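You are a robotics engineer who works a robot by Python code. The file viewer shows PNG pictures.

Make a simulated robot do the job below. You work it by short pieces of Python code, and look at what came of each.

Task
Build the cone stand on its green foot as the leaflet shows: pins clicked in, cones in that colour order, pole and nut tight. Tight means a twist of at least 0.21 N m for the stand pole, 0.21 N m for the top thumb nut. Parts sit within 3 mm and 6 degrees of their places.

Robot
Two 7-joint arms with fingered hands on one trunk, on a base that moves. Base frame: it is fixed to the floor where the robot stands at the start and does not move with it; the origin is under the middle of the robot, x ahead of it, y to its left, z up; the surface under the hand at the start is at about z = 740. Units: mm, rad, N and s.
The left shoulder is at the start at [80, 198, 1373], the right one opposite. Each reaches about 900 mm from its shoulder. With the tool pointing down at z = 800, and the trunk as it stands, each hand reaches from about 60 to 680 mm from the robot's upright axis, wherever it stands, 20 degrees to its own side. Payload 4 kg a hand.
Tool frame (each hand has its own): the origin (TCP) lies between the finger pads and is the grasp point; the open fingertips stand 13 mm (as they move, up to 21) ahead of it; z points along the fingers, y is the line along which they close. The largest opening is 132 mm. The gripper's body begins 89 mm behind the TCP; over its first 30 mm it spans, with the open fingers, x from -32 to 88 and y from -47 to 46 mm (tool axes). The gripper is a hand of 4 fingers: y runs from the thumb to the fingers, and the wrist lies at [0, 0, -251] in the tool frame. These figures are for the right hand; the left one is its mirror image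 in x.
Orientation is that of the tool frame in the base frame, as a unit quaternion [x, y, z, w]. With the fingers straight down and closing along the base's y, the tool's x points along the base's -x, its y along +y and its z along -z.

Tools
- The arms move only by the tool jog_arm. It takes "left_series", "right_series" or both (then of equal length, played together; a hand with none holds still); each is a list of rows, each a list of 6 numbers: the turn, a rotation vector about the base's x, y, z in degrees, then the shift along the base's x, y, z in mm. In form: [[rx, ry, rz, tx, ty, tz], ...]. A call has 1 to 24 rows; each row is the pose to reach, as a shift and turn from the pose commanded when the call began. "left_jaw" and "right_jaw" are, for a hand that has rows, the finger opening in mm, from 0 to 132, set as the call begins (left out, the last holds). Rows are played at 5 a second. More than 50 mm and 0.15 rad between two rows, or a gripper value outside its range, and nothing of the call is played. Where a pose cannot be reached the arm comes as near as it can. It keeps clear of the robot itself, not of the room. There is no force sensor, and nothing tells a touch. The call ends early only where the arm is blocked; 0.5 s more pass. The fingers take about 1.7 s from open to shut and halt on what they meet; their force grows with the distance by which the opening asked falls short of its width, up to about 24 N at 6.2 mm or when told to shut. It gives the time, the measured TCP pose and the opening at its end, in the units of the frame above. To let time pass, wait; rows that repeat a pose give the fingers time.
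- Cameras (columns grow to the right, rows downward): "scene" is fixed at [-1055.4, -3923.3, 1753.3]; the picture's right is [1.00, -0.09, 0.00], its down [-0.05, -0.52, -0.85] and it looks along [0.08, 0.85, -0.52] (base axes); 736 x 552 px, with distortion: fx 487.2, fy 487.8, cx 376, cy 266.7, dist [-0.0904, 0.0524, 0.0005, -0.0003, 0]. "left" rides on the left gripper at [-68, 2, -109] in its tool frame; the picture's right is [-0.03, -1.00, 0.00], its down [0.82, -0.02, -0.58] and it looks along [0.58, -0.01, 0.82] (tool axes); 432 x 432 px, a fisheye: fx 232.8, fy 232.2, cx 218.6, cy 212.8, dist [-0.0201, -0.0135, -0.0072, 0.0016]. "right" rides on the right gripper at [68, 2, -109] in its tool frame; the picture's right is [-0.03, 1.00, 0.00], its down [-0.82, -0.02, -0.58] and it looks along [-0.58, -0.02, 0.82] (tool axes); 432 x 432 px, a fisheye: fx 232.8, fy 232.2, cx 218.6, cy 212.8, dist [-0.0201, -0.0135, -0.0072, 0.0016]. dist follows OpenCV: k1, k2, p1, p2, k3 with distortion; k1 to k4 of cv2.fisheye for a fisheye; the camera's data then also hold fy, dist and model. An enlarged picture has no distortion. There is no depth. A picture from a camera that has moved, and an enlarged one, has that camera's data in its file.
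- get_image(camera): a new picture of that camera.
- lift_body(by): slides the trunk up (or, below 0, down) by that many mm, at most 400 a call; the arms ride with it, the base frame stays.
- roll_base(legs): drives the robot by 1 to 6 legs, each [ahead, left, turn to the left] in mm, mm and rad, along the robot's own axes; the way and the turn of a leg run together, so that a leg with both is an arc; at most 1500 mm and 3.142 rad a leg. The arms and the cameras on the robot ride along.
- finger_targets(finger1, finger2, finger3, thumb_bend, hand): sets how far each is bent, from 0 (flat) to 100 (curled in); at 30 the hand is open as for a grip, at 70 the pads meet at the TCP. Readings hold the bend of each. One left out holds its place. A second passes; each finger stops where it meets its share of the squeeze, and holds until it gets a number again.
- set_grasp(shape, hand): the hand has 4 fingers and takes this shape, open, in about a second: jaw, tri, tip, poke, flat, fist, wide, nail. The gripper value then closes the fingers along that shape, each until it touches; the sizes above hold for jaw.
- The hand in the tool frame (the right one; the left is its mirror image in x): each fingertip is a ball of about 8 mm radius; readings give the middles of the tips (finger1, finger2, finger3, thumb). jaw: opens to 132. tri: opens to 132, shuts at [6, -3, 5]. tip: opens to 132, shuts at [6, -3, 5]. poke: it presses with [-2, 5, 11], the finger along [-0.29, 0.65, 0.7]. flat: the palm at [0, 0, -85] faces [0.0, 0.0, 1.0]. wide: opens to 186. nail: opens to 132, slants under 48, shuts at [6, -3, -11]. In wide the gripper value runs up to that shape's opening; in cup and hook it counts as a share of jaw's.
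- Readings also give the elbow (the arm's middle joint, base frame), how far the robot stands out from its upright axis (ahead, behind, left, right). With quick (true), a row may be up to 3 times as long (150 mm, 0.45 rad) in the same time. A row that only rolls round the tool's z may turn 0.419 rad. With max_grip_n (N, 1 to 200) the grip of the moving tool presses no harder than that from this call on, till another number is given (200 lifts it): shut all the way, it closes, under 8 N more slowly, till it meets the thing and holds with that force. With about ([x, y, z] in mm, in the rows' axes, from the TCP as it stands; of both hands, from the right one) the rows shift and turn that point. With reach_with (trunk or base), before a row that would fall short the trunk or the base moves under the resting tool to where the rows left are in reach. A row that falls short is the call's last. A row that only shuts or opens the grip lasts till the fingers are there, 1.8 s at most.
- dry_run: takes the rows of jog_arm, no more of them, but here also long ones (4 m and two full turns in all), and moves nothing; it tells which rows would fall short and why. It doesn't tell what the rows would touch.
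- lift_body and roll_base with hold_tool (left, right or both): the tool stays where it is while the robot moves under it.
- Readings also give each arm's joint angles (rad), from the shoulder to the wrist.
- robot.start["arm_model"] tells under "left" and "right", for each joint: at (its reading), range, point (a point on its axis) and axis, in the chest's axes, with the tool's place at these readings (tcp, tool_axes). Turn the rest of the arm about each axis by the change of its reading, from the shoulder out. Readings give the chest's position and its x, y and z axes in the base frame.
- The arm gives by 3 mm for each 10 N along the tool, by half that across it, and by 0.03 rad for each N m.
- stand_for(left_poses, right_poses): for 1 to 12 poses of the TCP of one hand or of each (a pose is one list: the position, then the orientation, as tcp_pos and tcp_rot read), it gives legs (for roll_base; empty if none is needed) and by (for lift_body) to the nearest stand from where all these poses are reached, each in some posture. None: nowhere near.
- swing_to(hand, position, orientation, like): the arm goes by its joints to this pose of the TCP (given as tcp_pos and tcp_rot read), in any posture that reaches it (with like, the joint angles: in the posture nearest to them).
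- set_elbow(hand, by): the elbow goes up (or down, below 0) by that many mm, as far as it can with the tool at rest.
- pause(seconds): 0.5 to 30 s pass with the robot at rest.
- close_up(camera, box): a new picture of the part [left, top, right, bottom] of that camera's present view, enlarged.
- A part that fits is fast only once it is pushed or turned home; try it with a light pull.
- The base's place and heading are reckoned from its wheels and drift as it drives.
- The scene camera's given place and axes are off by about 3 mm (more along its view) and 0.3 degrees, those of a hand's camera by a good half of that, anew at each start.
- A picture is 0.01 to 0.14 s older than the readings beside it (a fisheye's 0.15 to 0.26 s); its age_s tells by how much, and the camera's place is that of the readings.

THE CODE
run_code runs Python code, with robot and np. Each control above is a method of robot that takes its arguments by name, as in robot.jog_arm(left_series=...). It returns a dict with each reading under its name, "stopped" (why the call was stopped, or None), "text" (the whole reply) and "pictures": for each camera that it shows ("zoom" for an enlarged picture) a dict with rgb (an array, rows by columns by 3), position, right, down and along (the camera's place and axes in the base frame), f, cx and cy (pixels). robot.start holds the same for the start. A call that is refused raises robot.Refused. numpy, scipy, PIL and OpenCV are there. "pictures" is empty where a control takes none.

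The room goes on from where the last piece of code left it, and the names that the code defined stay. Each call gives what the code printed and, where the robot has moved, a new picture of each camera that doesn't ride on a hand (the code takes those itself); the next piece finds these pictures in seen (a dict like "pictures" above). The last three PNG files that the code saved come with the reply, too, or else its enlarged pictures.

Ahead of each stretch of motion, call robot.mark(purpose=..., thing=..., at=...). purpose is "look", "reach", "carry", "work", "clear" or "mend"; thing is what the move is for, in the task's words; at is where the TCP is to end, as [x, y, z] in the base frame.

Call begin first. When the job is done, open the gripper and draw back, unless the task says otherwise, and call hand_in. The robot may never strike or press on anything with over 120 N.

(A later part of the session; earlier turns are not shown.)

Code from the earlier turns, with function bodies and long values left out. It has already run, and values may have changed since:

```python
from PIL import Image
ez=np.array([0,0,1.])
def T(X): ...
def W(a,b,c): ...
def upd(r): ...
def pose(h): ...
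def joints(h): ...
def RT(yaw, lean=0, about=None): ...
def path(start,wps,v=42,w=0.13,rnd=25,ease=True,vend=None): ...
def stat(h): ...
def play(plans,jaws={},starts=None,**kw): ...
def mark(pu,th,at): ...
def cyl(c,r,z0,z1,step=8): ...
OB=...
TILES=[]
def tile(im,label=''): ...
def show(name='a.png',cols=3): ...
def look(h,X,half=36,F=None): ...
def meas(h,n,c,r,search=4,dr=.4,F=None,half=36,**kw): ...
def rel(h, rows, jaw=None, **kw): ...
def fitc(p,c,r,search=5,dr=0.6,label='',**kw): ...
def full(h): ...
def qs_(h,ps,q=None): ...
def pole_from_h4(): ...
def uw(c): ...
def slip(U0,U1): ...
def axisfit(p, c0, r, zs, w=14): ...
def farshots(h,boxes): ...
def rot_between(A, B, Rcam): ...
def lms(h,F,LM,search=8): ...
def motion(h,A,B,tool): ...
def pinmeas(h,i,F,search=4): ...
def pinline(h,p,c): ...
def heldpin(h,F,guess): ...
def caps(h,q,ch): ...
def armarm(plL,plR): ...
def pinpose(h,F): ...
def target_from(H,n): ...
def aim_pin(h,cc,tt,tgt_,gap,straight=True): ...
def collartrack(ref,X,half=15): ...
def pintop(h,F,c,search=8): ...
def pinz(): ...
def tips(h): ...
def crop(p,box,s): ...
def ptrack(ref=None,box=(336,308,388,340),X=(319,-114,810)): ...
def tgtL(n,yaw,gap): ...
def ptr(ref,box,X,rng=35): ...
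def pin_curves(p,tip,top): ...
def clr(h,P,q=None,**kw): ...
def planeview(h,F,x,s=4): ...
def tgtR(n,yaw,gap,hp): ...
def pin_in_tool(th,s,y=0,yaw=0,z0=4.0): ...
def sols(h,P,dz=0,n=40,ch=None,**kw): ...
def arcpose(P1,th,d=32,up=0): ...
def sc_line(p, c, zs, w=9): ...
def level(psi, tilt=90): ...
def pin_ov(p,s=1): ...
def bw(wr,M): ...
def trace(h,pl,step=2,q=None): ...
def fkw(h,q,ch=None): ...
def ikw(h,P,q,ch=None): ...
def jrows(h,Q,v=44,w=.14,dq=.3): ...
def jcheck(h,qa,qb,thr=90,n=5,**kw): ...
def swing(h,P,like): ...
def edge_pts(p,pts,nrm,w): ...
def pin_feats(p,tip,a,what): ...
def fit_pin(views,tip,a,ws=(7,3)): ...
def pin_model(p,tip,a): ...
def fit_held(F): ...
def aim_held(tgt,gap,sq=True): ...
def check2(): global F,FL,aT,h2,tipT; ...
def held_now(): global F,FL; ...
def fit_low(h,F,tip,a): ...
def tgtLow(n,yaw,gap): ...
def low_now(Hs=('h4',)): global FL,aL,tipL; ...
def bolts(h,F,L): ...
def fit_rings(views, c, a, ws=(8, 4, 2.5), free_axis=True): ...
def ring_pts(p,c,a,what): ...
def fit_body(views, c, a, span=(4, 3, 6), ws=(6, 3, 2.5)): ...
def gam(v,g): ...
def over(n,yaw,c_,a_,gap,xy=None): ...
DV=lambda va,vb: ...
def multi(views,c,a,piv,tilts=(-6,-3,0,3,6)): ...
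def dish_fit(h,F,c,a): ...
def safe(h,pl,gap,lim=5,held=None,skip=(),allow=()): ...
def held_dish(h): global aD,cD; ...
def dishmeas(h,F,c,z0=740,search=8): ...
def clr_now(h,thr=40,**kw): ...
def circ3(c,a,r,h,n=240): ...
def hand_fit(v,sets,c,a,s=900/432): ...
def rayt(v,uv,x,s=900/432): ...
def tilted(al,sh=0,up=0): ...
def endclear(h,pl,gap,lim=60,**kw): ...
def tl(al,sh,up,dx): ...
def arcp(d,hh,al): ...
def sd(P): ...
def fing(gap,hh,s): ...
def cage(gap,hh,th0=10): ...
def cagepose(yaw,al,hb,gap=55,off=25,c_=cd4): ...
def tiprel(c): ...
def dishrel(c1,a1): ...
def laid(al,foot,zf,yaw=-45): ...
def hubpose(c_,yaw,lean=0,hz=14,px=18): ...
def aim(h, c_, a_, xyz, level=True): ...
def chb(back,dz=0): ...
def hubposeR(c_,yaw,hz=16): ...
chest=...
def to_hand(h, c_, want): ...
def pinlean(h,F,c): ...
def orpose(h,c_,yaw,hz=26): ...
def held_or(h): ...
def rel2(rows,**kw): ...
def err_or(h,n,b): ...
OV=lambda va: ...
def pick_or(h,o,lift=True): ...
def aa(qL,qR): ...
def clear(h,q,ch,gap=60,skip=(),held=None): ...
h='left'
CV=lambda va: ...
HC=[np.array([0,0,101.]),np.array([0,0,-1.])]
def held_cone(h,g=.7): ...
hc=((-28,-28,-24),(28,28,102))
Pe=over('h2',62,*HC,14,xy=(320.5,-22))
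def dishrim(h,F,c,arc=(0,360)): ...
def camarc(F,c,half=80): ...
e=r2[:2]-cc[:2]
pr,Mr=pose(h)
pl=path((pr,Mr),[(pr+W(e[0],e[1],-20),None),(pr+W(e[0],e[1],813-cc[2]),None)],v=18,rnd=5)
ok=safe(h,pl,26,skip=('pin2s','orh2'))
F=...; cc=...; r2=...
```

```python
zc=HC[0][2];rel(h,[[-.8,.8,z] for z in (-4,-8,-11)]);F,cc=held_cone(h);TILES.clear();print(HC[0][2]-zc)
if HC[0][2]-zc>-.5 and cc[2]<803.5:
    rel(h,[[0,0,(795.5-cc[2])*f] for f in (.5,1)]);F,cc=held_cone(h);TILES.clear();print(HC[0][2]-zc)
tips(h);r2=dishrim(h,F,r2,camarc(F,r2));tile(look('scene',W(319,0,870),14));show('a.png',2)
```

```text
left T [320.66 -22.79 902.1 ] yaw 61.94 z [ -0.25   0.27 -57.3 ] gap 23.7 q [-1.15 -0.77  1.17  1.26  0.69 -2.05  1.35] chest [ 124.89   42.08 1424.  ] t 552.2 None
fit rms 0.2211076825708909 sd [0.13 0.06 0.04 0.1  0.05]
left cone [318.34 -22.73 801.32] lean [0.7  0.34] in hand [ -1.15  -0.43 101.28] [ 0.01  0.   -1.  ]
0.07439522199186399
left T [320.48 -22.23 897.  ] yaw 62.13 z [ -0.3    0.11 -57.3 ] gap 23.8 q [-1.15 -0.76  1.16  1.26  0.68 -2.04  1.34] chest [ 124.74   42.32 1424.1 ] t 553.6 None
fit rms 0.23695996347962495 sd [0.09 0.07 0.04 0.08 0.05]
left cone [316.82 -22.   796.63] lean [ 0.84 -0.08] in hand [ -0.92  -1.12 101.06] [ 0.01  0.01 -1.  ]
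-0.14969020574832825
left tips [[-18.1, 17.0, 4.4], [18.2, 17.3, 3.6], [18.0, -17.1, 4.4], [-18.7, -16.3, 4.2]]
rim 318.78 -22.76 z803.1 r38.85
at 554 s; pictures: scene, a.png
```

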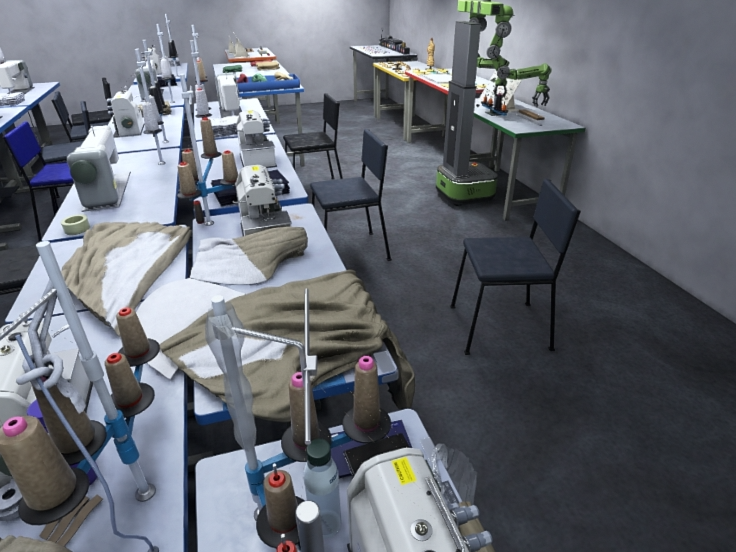

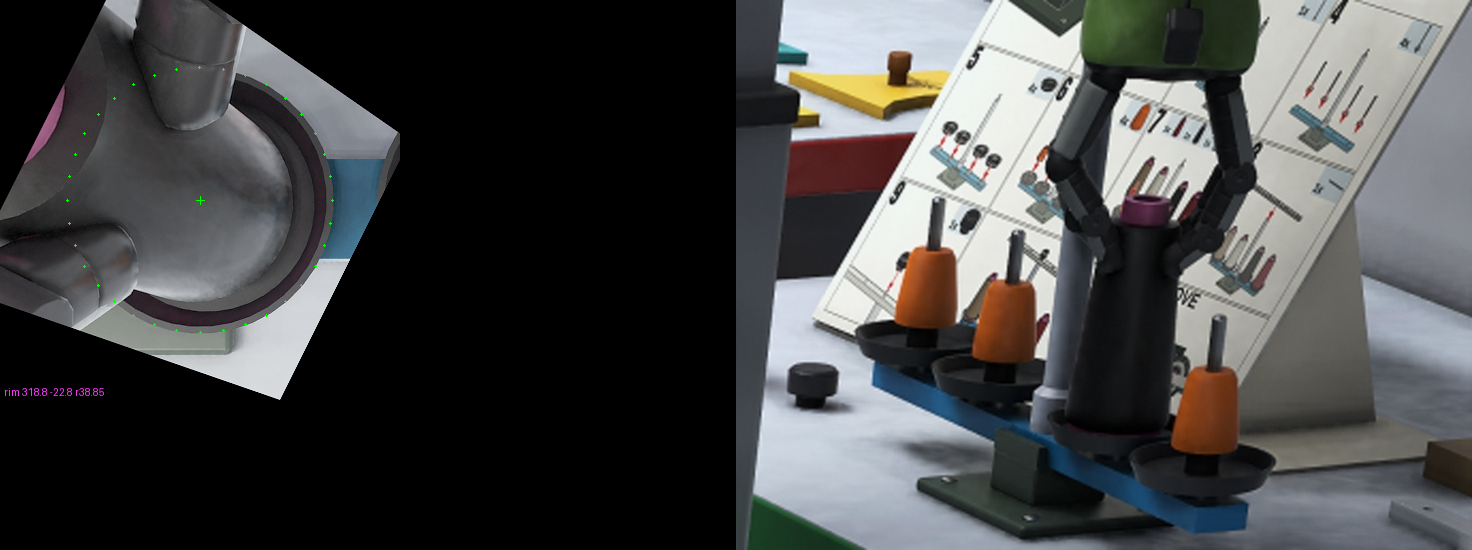

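```python
rel(h,[[1.8,-.5,0],[1.8,-.5,-1.2]]);F,cc=held_cone(h);TILES.clear();r2=dishrim(h,F,r2,camarc(F,r2));print(cc[:2]-r2[:2]);TILES.clear()
pr,Mr=pose(h);mark('clear','black cone',pr+ez*60);rel(h,[[0,0,0]],jaw=52,max_grip_n=200)
F,cc=held_cone(h);r2=dishrim(h,F,r2,camarc(F,r2));print(cc[:2]-r2[:2]);tile(look('scene',W(319,0,870),14));show('a.png',2)
print({n:(round(d),k) for n,(d,k) in clear(h,joints(h),chest(),gap=52).items() if d<40})
```

```text
left T [320.82 -22.1  896.9 ] yaw 62.13 z [ -0.2    0.16 -57.3 ] gap 24.1 q [-1.15 -0.76  1.16  1.26  0.68 -2.03  1.33] chest [ 124.52   42.27 1424.1 ] t 555.0 None
fit rms 0.27474740792289154 sd [0.08 0.06 0.05 0.07 0.05]
left cone [317.11 -22.12 796.6 ] lean [0.86 0.07] in hand [ -1.05  -1.11 100.95] [ 0.01  0.01 -1.  ]
rim 318.96 -22.66 z803.1 r38.93
[-1.85  0.54]
left T [321.27 -22.82 895.4 ] yaw 62.13 z [ -0.3    0.11 -57.3 ] gap 52.6 q [-1.15 -0.76  1.15  1.26  0.68 -2.03  1.33] chest [ 124.79   42.1  1424.  ] t 557.0 None
fit rms 0.24966990655189825 sd [0.12 0.07 0.04 0.09 0.05]
left cone [318.22 -23.68 796.51] lean [0.55 0.47] in hand [-1.92 -0.21 98.49] [ 0.01 -0.   -1.  ]
rim 319.73 -23.84 z803.1 r38.95
[-1.51  0.16]
{'pole': (11, 'body'), 'pin2s': (25, 'fing'), 'orh2': (36, 'fing')}
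at 557 s; pictures: scene, a.png
```

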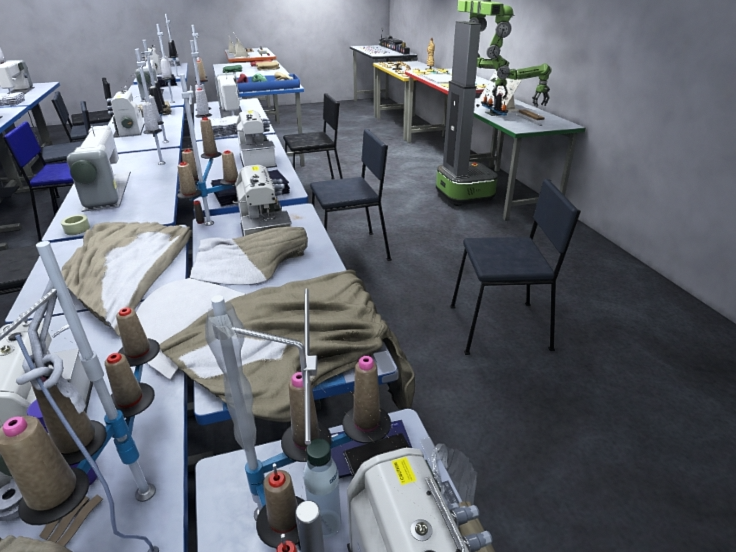

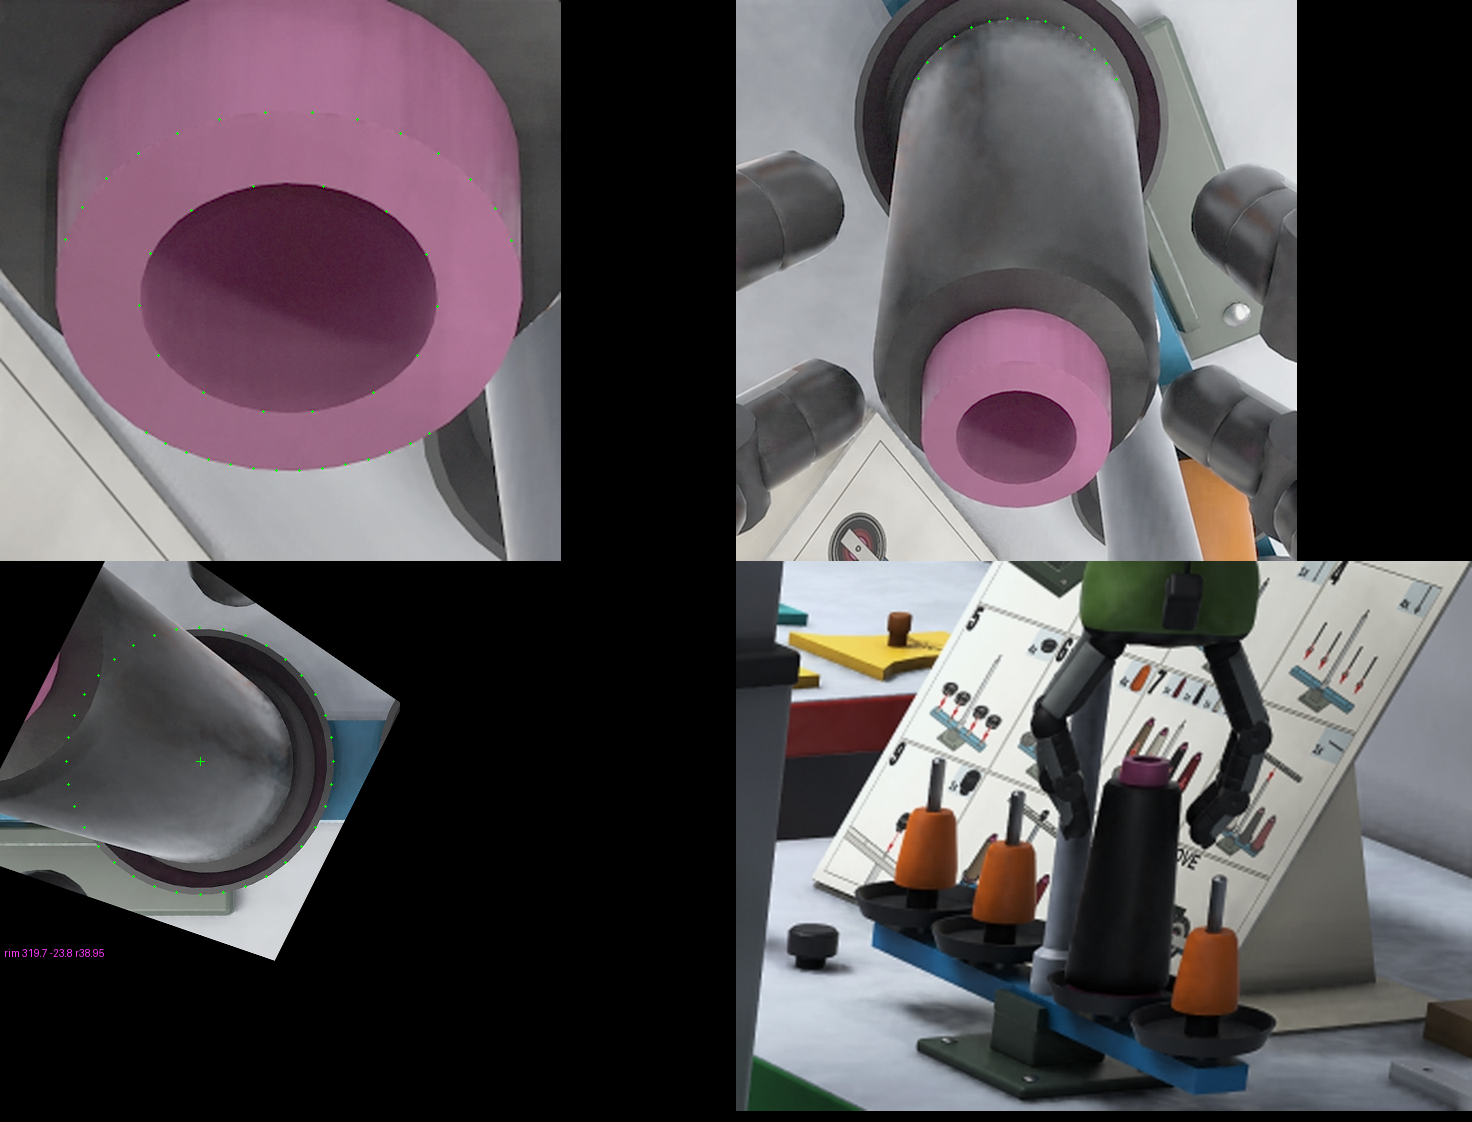

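```python
def conepts(c,z0): return np.vstack([cyl(c,27,z0,z0+50),cyl(c,23,z0+50,z0+112),cyl(c,12.5,z0+112,z0+125)])
OB['coneh2']=conepts((319,-23),796.5)
pr,Mr=pose(h);Pc=(W(617,559,900),RT(105))
pl=path((pr,Mr),[(pr+W(0,-2,50),None),(W(400,-25,1000),None),(W(520,90,1062),RT(70)),(W(640,330,1062),RT(88)),(W(635,540,1010),RT(103)),(Pc[0]+ez*35,Pc[1]),Pc],v=44,w=.14,rnd=16)
ok=safe(h,pl,56,allow=('coneh2',));armarm(pl,[pose('right')])
if ok:
    play({h:pl[:3]});mark('reach','red cone',W(617,559,841));play({h:pl[3:]},{h:66},starts={h:pl[2]})
    F=full(h);cr_=meas(h,'red',(617,559,864.5),8,search=8,dr=.4,F=F);tile(Image.fromarray(gam(F,.7)['rgb']).resize((864,864)));show('a.png',2)
```

```text
left 23 rows; col 100 q [ 0.65  0.43  0.4   0.74  0.62 -1.92  0.23] {'leaflet': (23, 'fing', 19), 'pole': (7, 'fing', 2), 'red': (19, 'fing', 22), 'coneh2': (5, 'fing', 0)}
every row is in reach
arm-arm (35, 1)
left T [368.04 -27.34 975.  ] yaw 61.87 z [ -0.2    0.16 -57.3 ] gap 52.3 q [-1.02 -0.76  1.38  1.2   0.85 -2.31  1.37] chest [ 124.71   42.22 1424.1 ] t 558.9 None
left T [618.86 560.09 900.1 ] yaw 104.89 z [  0.08   0.08 -57.3 ] gap 65.7 q [ 0.65  0.37  0.57  0.62  0.6  -1.89  0.21] chest [ 126.66   43.11 1418.6 ] t 564.1 None
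red 614.29 560.70 z864.5 r7.99
at 565 s; pictures: scene, a.png
```

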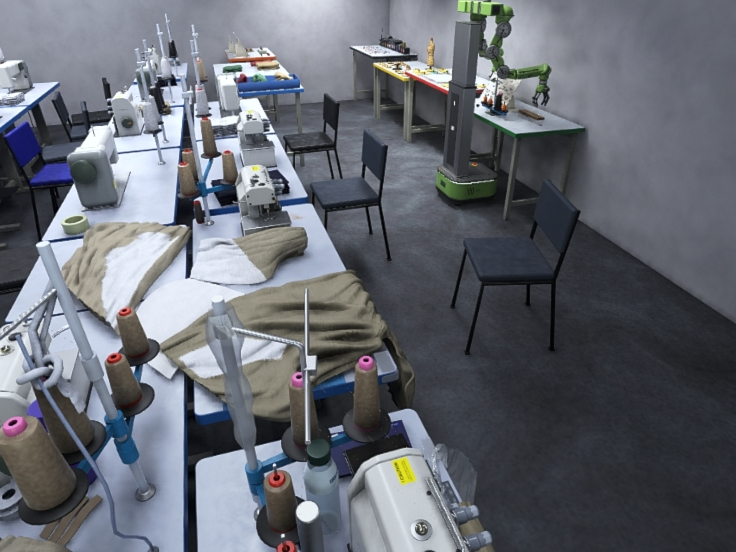

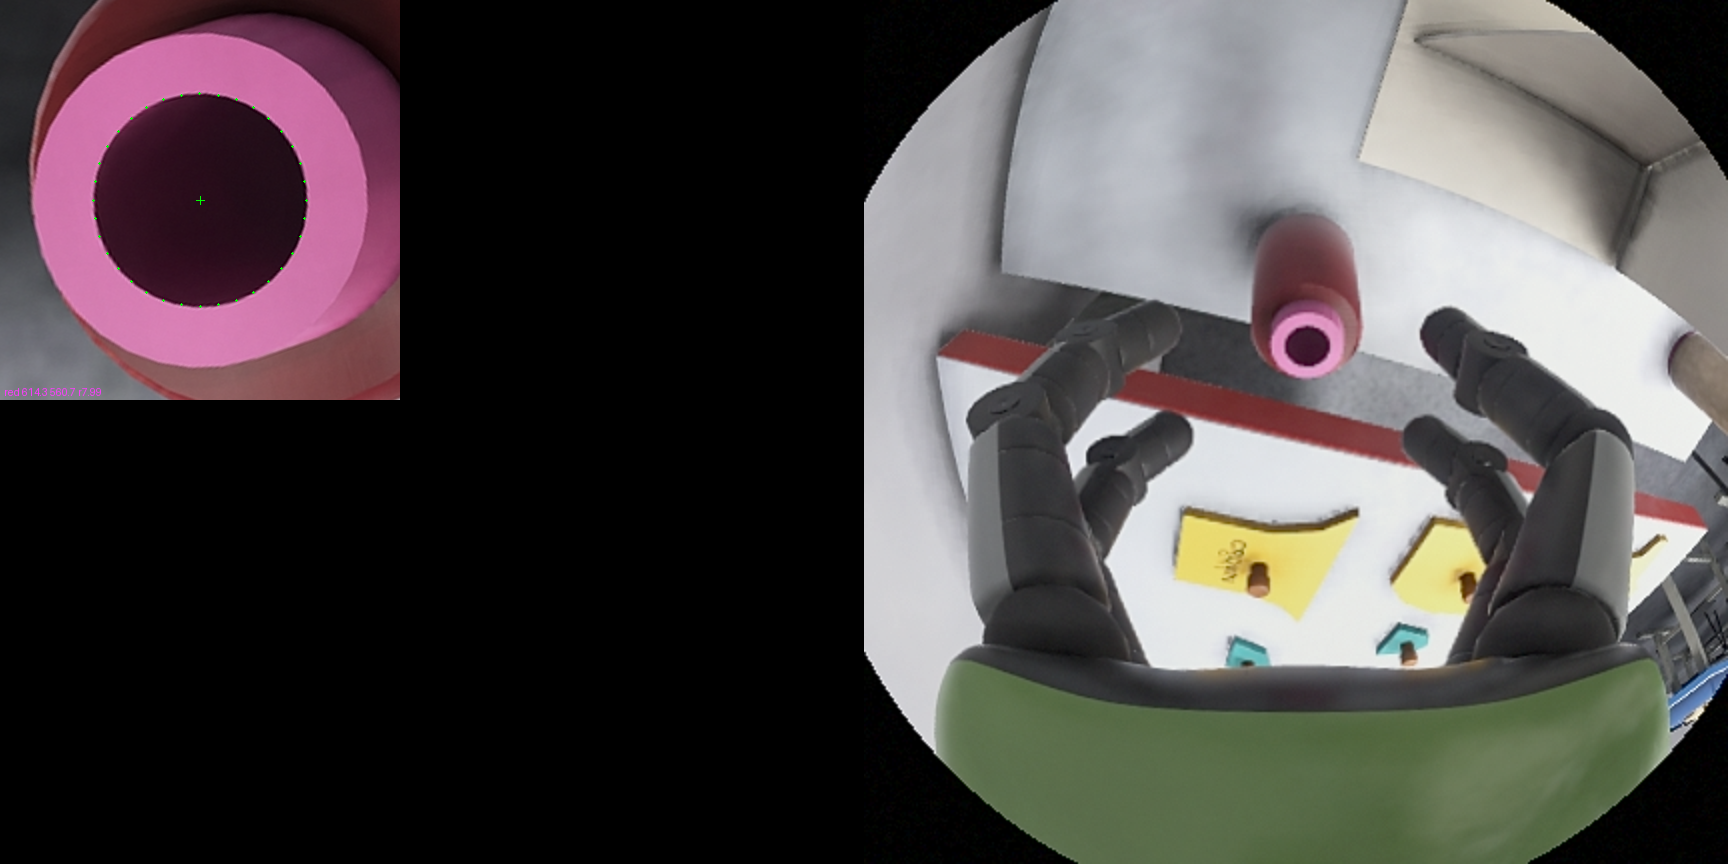

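```python
def pick_cone(h,c_,name,to):
    P=aim(h,np.array([0,0,101.5]),None,(c_[0],c_[1],740),level=False);pl=path(pose(h),[(P[0]+ez*35,P[1]),P],v=24,rnd=6)
    if not safe(h,pl,64,skip=(name,)): return False
    play({h:pl});HC[:]=[np.array([0,0,101.5]),np.array([0,0,-1.])];F,c=held_cone(h);TILES.clear()
    top=HC[0]+HC[1]*96
    if abs(top[0])>3 or abs(top[1])>4: print('off',top);return False
    rel(h,[[0,0,0]],jaw=16,max_grip_n=18);tips(h)
    mark('carry',name+' cone',to);rel(h,[[0,0,z] for z in (6,16,28)]);held_cone(h);OB.pop(name);return True
print(pick_cone(h,cr_,'red',W(320,-115,898)));show('a.png',2)
```

```text
left 4 rows; col 218 q [ 0.65  0.49  0.35  0.54  0.5  -1.65  0.1 ] {'leaflet': (26, 'body', 1)}
every row is in reach
left T [614.57 560.15 839.8 ] yaw 104.89 z [ -0.     0.16 -57.3 ] gap 65.7 q [ 0.65  0.48  0.37  0.54  0.5  -1.65  0.1 ] chest [ 126.78   43.19 1418.6 ] t 565.8 None
fit rms 0.2661528503117522 sd [0.08 0.07 0.05 0.06 0.06]
left cone [613.91 562.02 739.13] lean [ 0.06 -0.67] in hand [  1.51   0.41 101.48] [-0.01 -0.   -1.  ]
left T [614.28 560.22 839.7 ] yaw 104.89 z [  0.08   0.08 -57.3 ] gap 24.8 q [ 0.65  0.47  0.37  0.54  0.5  -1.65  0.1 ] chest [ 126.82   43.38 1418.6 ] t 567.7 None
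left tips [[-18.0, 18.7, 4.3], [18.5, 17.7, 3.6], [18.1, -17.4, 3.7], [-19.2, -16.8, 3.1]]
left T [614.47 560.17 869.  ] yaw 104.89 z [  0.16   0.16 -57.3 ] gap 24.4 q [ 0.65  0.4   0.48  0.59  0.55 -1.77  0.15] chest [ 126.66   43.11 1418.6 ] t 568.8 None
fit rms 0.19710902768538224 sd [0.1  0.07 0.04 0.07 0.06]
left cone [613.49 560.06 769.65] lean [-0.29  0.15] in hand [-0.81  0.08 99.38] [ 0.01 -0.   -1.  ]
True
at 569 s; pictures: scene, a.png
```

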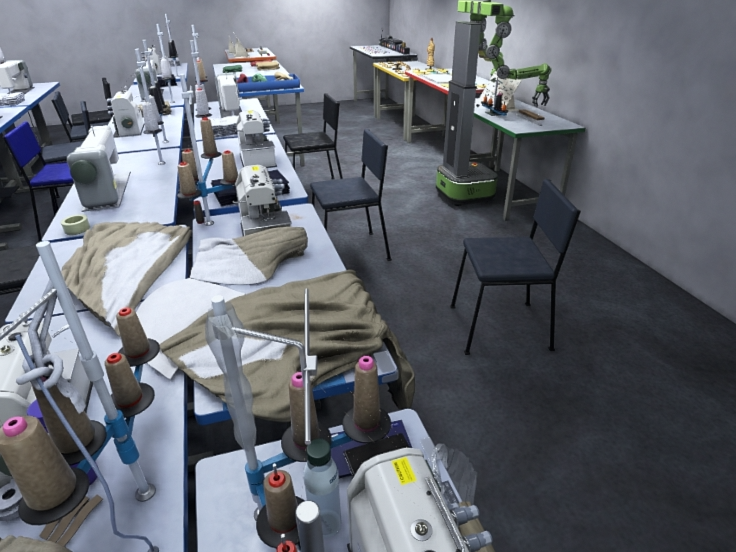

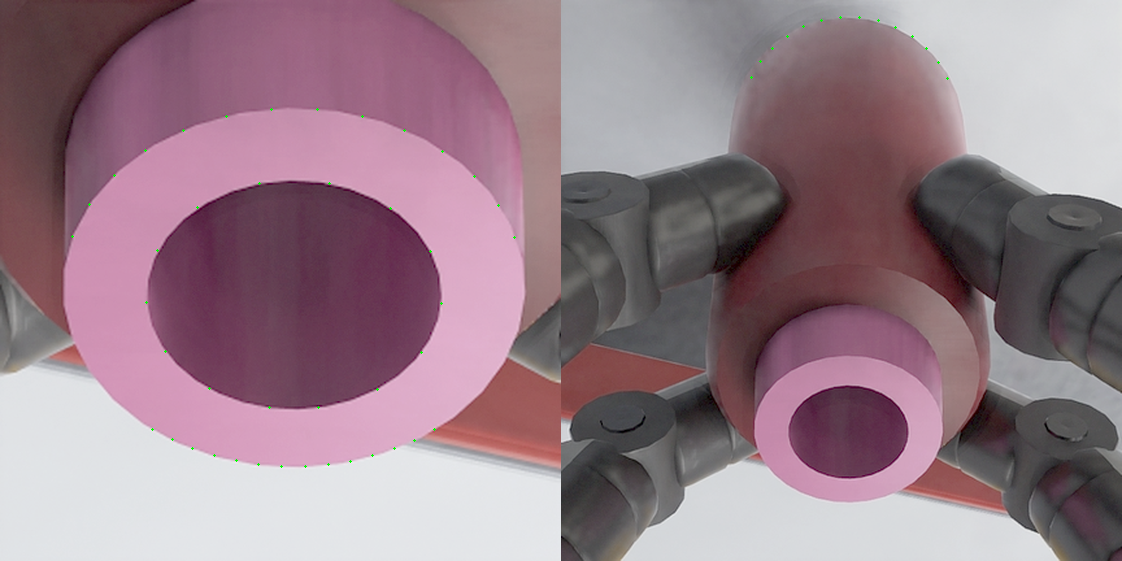

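```python
pl=path(pose(h),[(W(620,565,950),None),(W(625,572,1005),RT(100))],v=40,rnd=8)
if safe(h,pl,26,held=hc):
    q=ikw(h,pl[-1],joints(h));ch0=chest();w={}
    for hh,qq,kw in (('left',q,dict(gap=26,held=hc)),('right',joints('right'),dict(gap=56))):
        for f in range(0,241,15):
            for n,(d,k) in clear(hh,qq,chb(f),**kw).items():
                if d<w.get((hh,n),(70,))[0]:w[hh,n]=(round(d),k,f)
    print(w)
    if all(v[0]>15 for v in w.values()):
        play({h:pl});r=upd(robot.roll_base(legs=[[-240,0,0]]));print(r['text'].split('time:')[0],r['stopped']);stat('left');stat('right')
        Pe=over('h1',88,*HC,14,xy=(321,-115))
        pl=path(pose(h),[(W(410,330,1005),RT(95)),(W(425,40,1005),RT(90)),(W(400,-115,1003),Pe[1]),(Pe[0]+W(6,0,6),Pe[1]),Pe],v=44,rnd=18)
        ok=safe(h,pl,26,held=hc);armarm(pl,[pose('right')])
        if ok:
            play({h:pl});F,cc=held_cone(h);TILES.clear();r1=dishrim(h,F,(321,-115),camarc(F,(321,-115)));tile(look('scene',W(319,-40,920),16));show('a.png',2);print(r1[:2]-cc[:2])
```

```text
left 5 rows; col 211 q [ 0.66  0.37  0.8   0.6   0.79 -2.21  0.29] {'leaflet': (27, 'body', 0)}
every row is in reach
{('left', 'leaflet'): (45, 'held', 45)}
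left T [ 625.8   571.64 1004.7 ] yaw 100.25 z [ -0.32   0.01 -57.3 ] gap 24.0 q [ 0.65  0.37  0.79  0.62  0.79 -2.23  0.31] chest [ 125.89   44.21 1419.5 ] t 570.7 None
 None
left T [ 387.07  568.25 1006.7 ] yaw 100.15 z [ -0.    -0.16 -57.3 ] gap 23.5 q [ 0.65  0.38  0.78  0.62  0.79 -2.23  0.31] chest [-114.32   41.57 1420.  ] t 573.1 None
right T [ 251.95 -345.59  899.7 ] yaw -90.03 z [  0.52  -0.47 -57.3 ] gap 56.8 q [ 0.59 -0.37  0.74  1.42  2.35  2.23 -1.38] chest [-114.32   41.57 1420.  ] t 573.1 None
left 19 rows; col 139 q [-0.79  0.17  1.06  0.51  0.75 -2.16  1.5 ] {'pin1s': (12, 'held', 18)}
every row is in reach
arm-arm (94, 18)
left T [ 322.68 -117.81  991.6 ] yaw 88.02 z [ -0.17   0.59 -57.3 ] gap 24.1 q [-0.79  0.16  1.08  0.49  0.75 -2.16  1.5 ] chest [-111.57   38.78 1417.  ] t 577.5 None
fit rms 0.22732097840001098 sd [0.13 0.1  0.05 0.1  0.07]
left cone [ 321.44 -115.89  892.73] lean [0.42 0.02] in hand [-1.39 -0.28 99.46] [ 0.01  0.   -1.  ]
rim 321.01 -115.02 z803.1 r38.75
[-0.43  0.87]
at 578 s; pictures: scene, a.png
```

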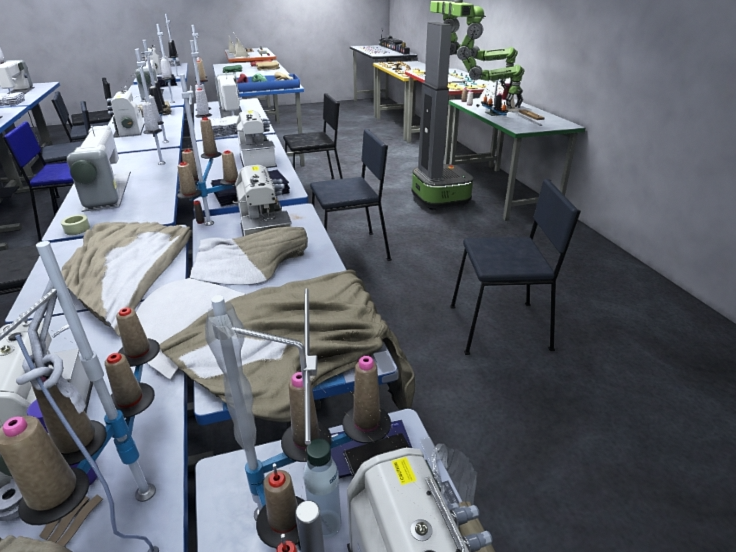

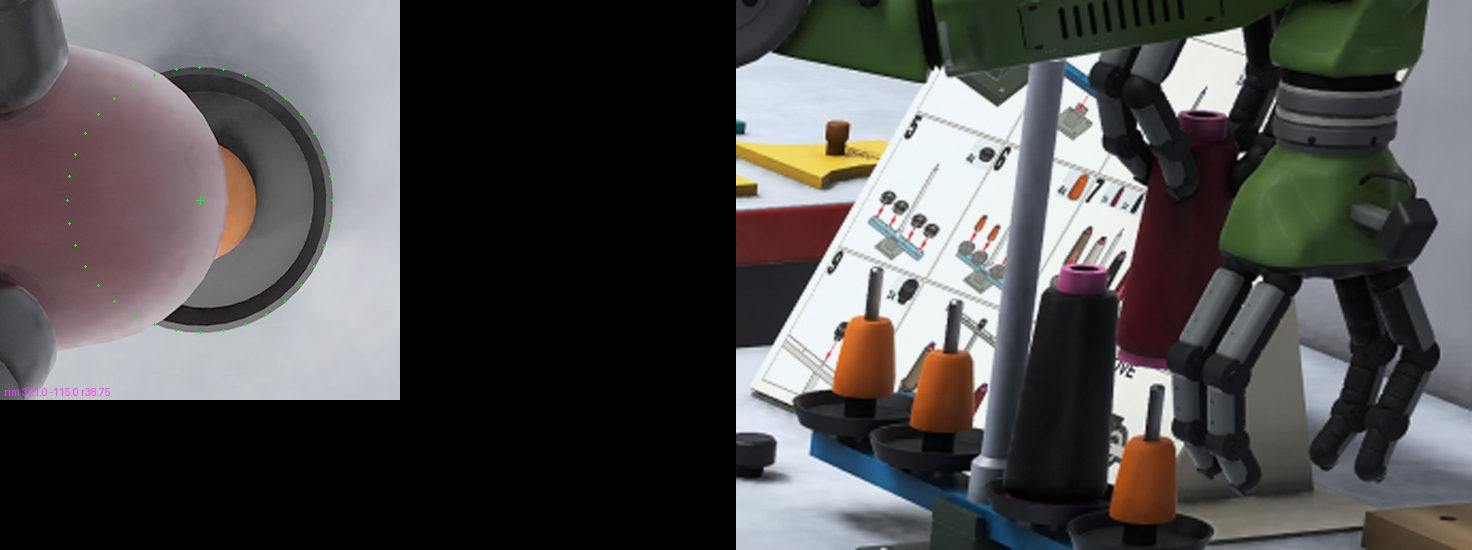

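```python
def lower_cone(h,n,cc,r_,bias,skip):
    e=r_[:2]+bias-cc[:2];pr,Mr=pose(h);pl=path((pr,Mr),[(pr+W(e[0],e[1],-20),None),(pr+W(e[0],e[1],802-cc[2]),None)],v=18,rnd=5)
    if not safe(h,pl,26,skip=skip): return None
    play({h:pl});F,cc=held_cone(h);TILES.clear();r_=dishrim(h,F,r_,camarc(F,r_));print('off',cc[:2]-r_[:2]);return cc,r_
cc,r1=lower_cone(h,'h1',cc,r1,np.array([.4,.3]),('pin1s','orh1'));tile(look('scene',W(319,-40,870),14));show('a.png',2)
```

```text
left 7 rows; col 164 q [-0.79  0.22  0.81  0.51  0.6  -1.88  1.34] {}
every row is in reach
left T [ 322.46 -114.28  901.6 ] yaw 88.02 z [ -0.17   0.59 -57.3 ] gap 24.0 q [-0.79  0.21  0.83  0.49  0.59 -1.88  1.34] chest [-112.05   39.82 1417.1 ] t 580.6 None
fit rms 0.20667557524557645 sd [0.12 0.07 0.04 0.09 0.06]
left cone [ 321.02 -113.92  802.01] lean [ 0.31 -0.15] in hand [-1.17 -0.17 99.58] [ 0.01  0.   -1.  ]
rim 319.91 -113.84 z803.1 r38.91
off [ 1.11 -0.08]
at 581 s; pictures: scene, a.png
```

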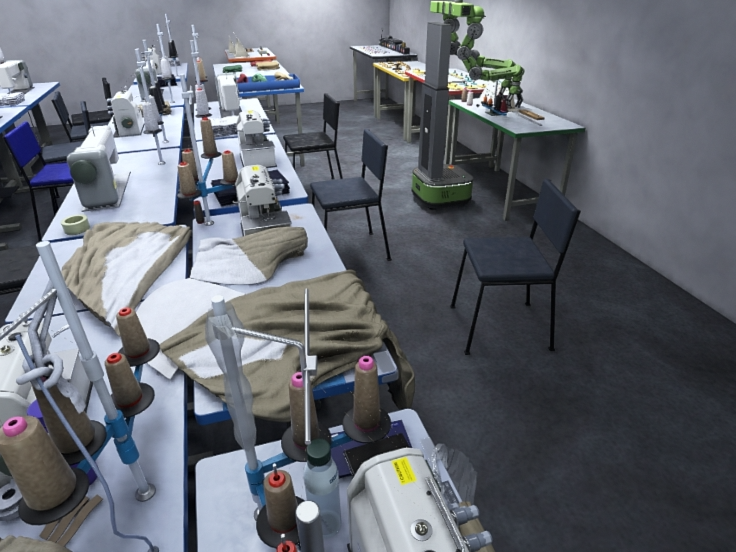

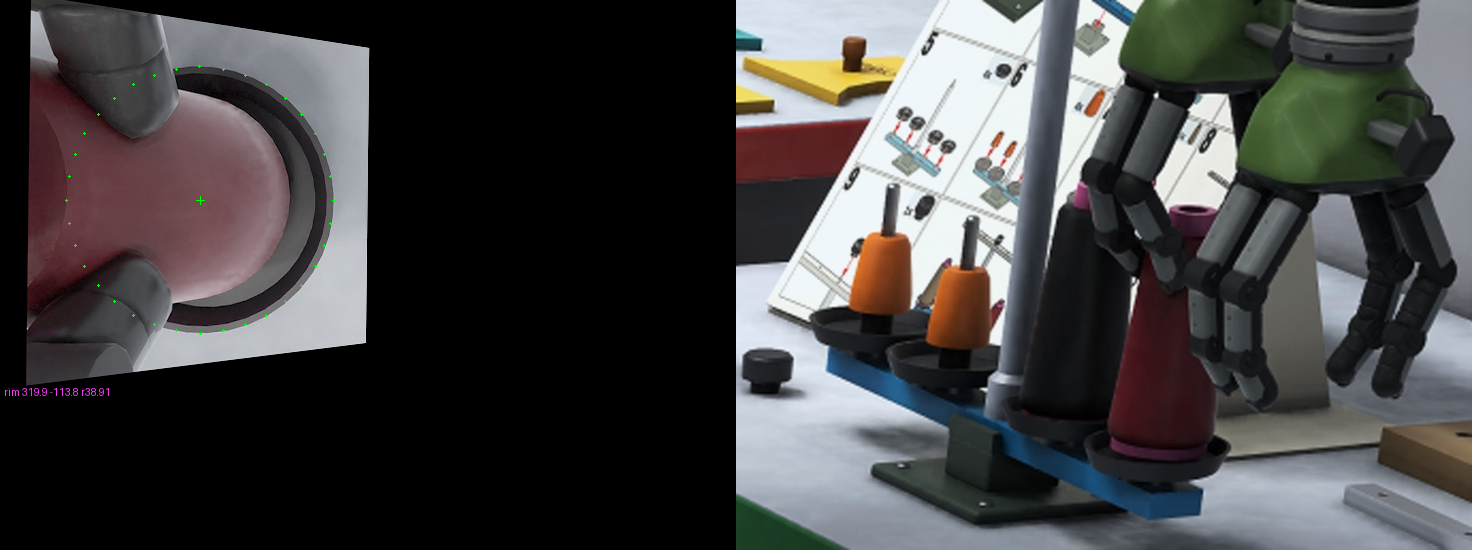

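```python
def set_cone(h,cc,r_,bias,name):
    e=r_[:2]+bias-cc[:2];rel(h,[[e[0],e[1],-2],[e[0],e[1],796.2-cc[2]]])
    mark('clear',name+' cone',pose(h)[0]+ez*55);rel(h,[[0,0,0]],jaw=54,max_grip_n=200)
    F,cc=held_cone(h);r_=dishrim(h,F,r_,camarc(F,r_));print('off',cc[:2]-r_[:2]);return cc,r_
cc,r1=set_cone(h,cc,r1,np.array([.8,.3]),'red');tile(look('scene',W(319,-40,870),14));show('a.png',2);OB['coneh1']=conepts((319,-115),796.5)
```

```text
left T [ 322.58 -112.87  895.5 ] yaw 88.02 z [ -0.01   0.57 -57.3 ] gap 24.1 q [-0.79  0.22  0.82  0.49  0.58 -1.86  1.34] chest [-112.17   39.74 1417.1 ] t 582.0 None
left T [ 324.24 -113.66  894.7 ] yaw 88.02 z [ -0.17   0.59 -57.3 ] gap 54.3 q [-0.79  0.22  0.81  0.49  0.58 -1.85  1.33] chest [-112.17   39.74 1417.1 ] t 583.5 None
camera/readings differ [-4.01 -1.62  1.45]
fit rms 0.20487137152856455 sd [0.1  0.07 0.04 0.07 0.06]
left cone [ 322.67 -114.46  796.91] lean [-0.59 -0.11] in hand [-1.12  0.68 98.51] [ 0.01 -0.01 -1.  ]
rim 321.28 -114.62 z803.1 r38.95
off [1.39 0.16]
at 584 s; pictures: scene, a.png
```

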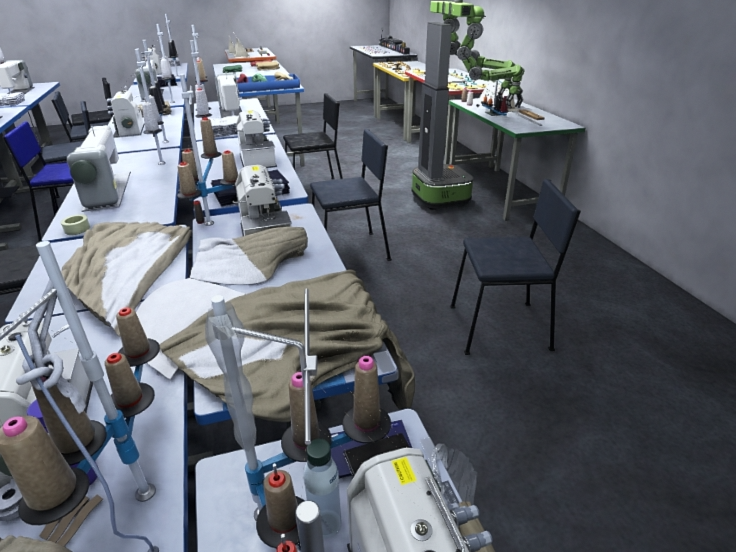

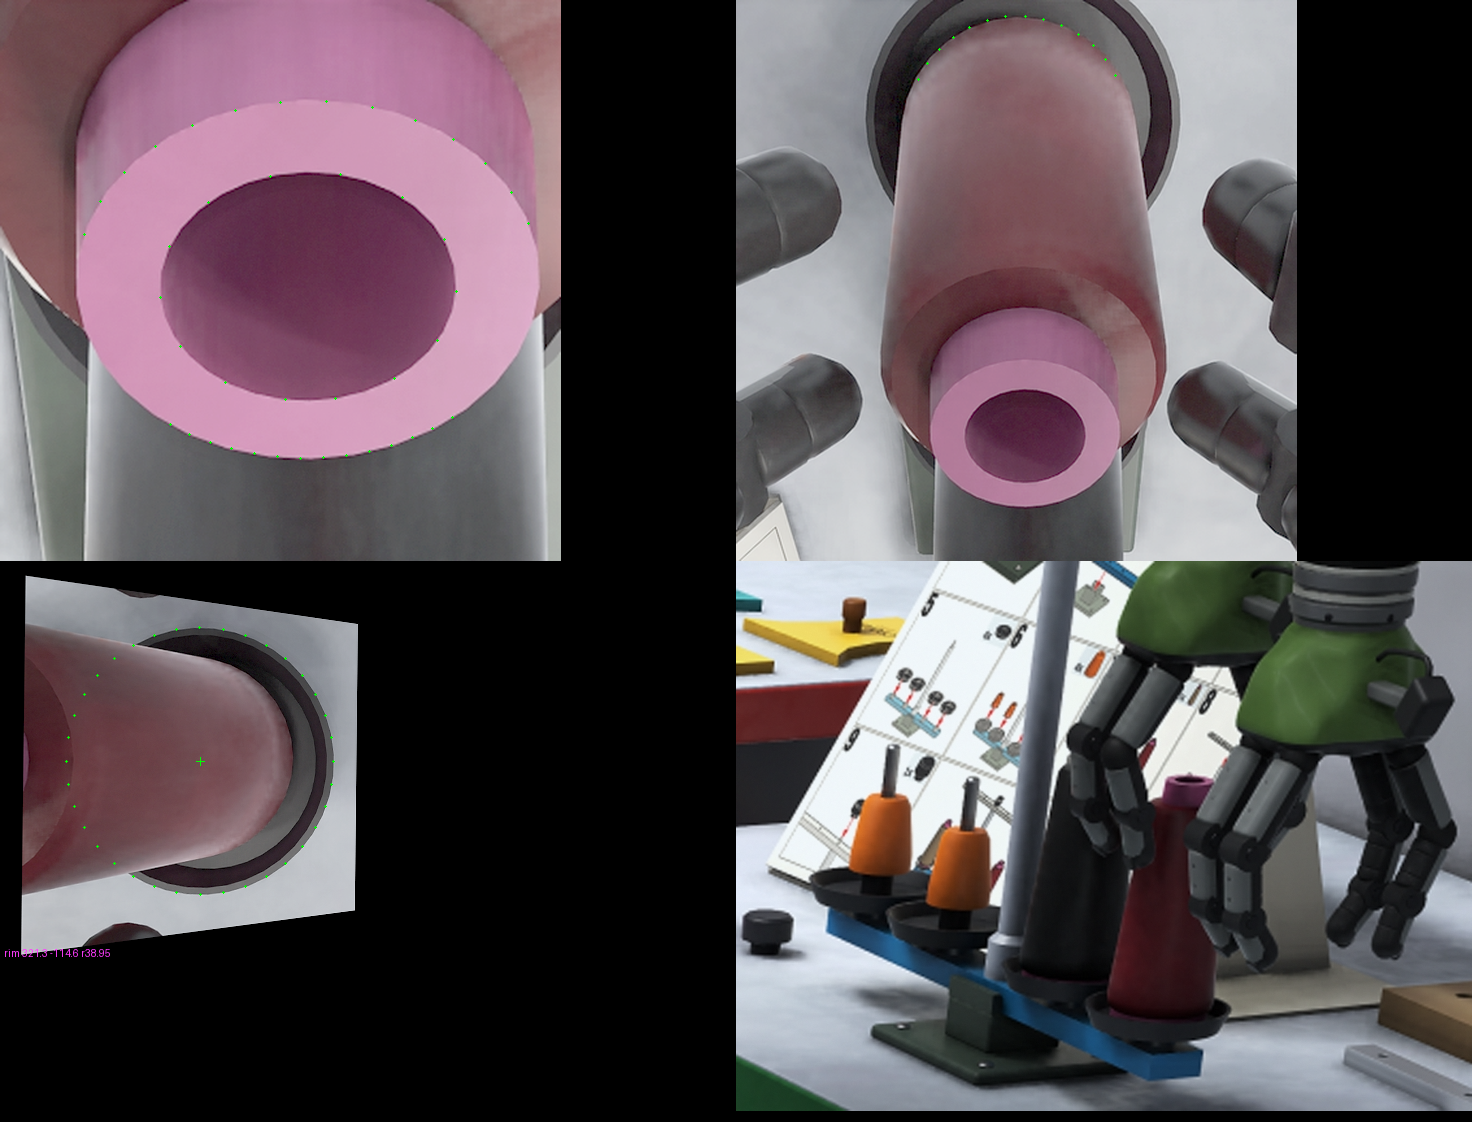

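```python
pr,Mr=pose(h);Pc=(W(279,390,902),RT(-60))
pl=path((pr,Mr),[(pr+W(0,0,50),None),(W(400,-95,975),RT(65)),(W(435,40,980),RT(25)),(W(400,240,965),RT(-20)),(W(290,380,935),RT(-57)),Pc],v=44,w=.145,rnd=14)
ok=safe(h,pl,60,allow=('coneh1',));armarm(pl,[pose('right')])
if ok:
    play({h:pl[:3]});mark('reach','white cone',W(279,390,841));play({h:pl[3:]},{h:66},starts={h:pl[2]})
    F=full(h);cw_=meas(h,'white',(279,390,864.5),8,search=9,dr=.4,F=F);cn_=meas(h,'brown',(288,515,864.5),8,search=10,dr=.4,F=F);tile(Image.fromarray(gam(F,.8)['rgb']).resize((864,864)));show('a.png',2)
```

```text
left 21 rows; col 105 q [ 0.44 -0.28  0.63  1.48  0.85 -2.31 -2.22] {'pole': (33, 'cam', 9), 'white': (23, 'fing', 20), 'coneh1': (5, 'fing', 0)}
every row is in reach
arm-arm (104, 0)
left T [ 360.75 -105.16  959.8 ] yaw 76.83 z [ -0.02   0.26 -57.3 ] gap 54.3 q [-0.72  0.28  0.91  0.47  0.67 -2.03  1.16] chest [-112.35   38.04 1417.2 ] t 585.2 None
left T [276.5  390.18 903.  ] yaw -59.88 z [ -0.12   0.23 -57.3 ] gap 66.0 q [ 0.44 -0.34  0.74  1.42  0.83 -2.28 -2.24] chest [-112.88   40.21 1416.6 ] t 589.8 None
white 277.67 390.75 z864.5 r7.98
brown 286.80 517.29 z864.5 r7.98
at 590 s; pictures: scene, a.png
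```

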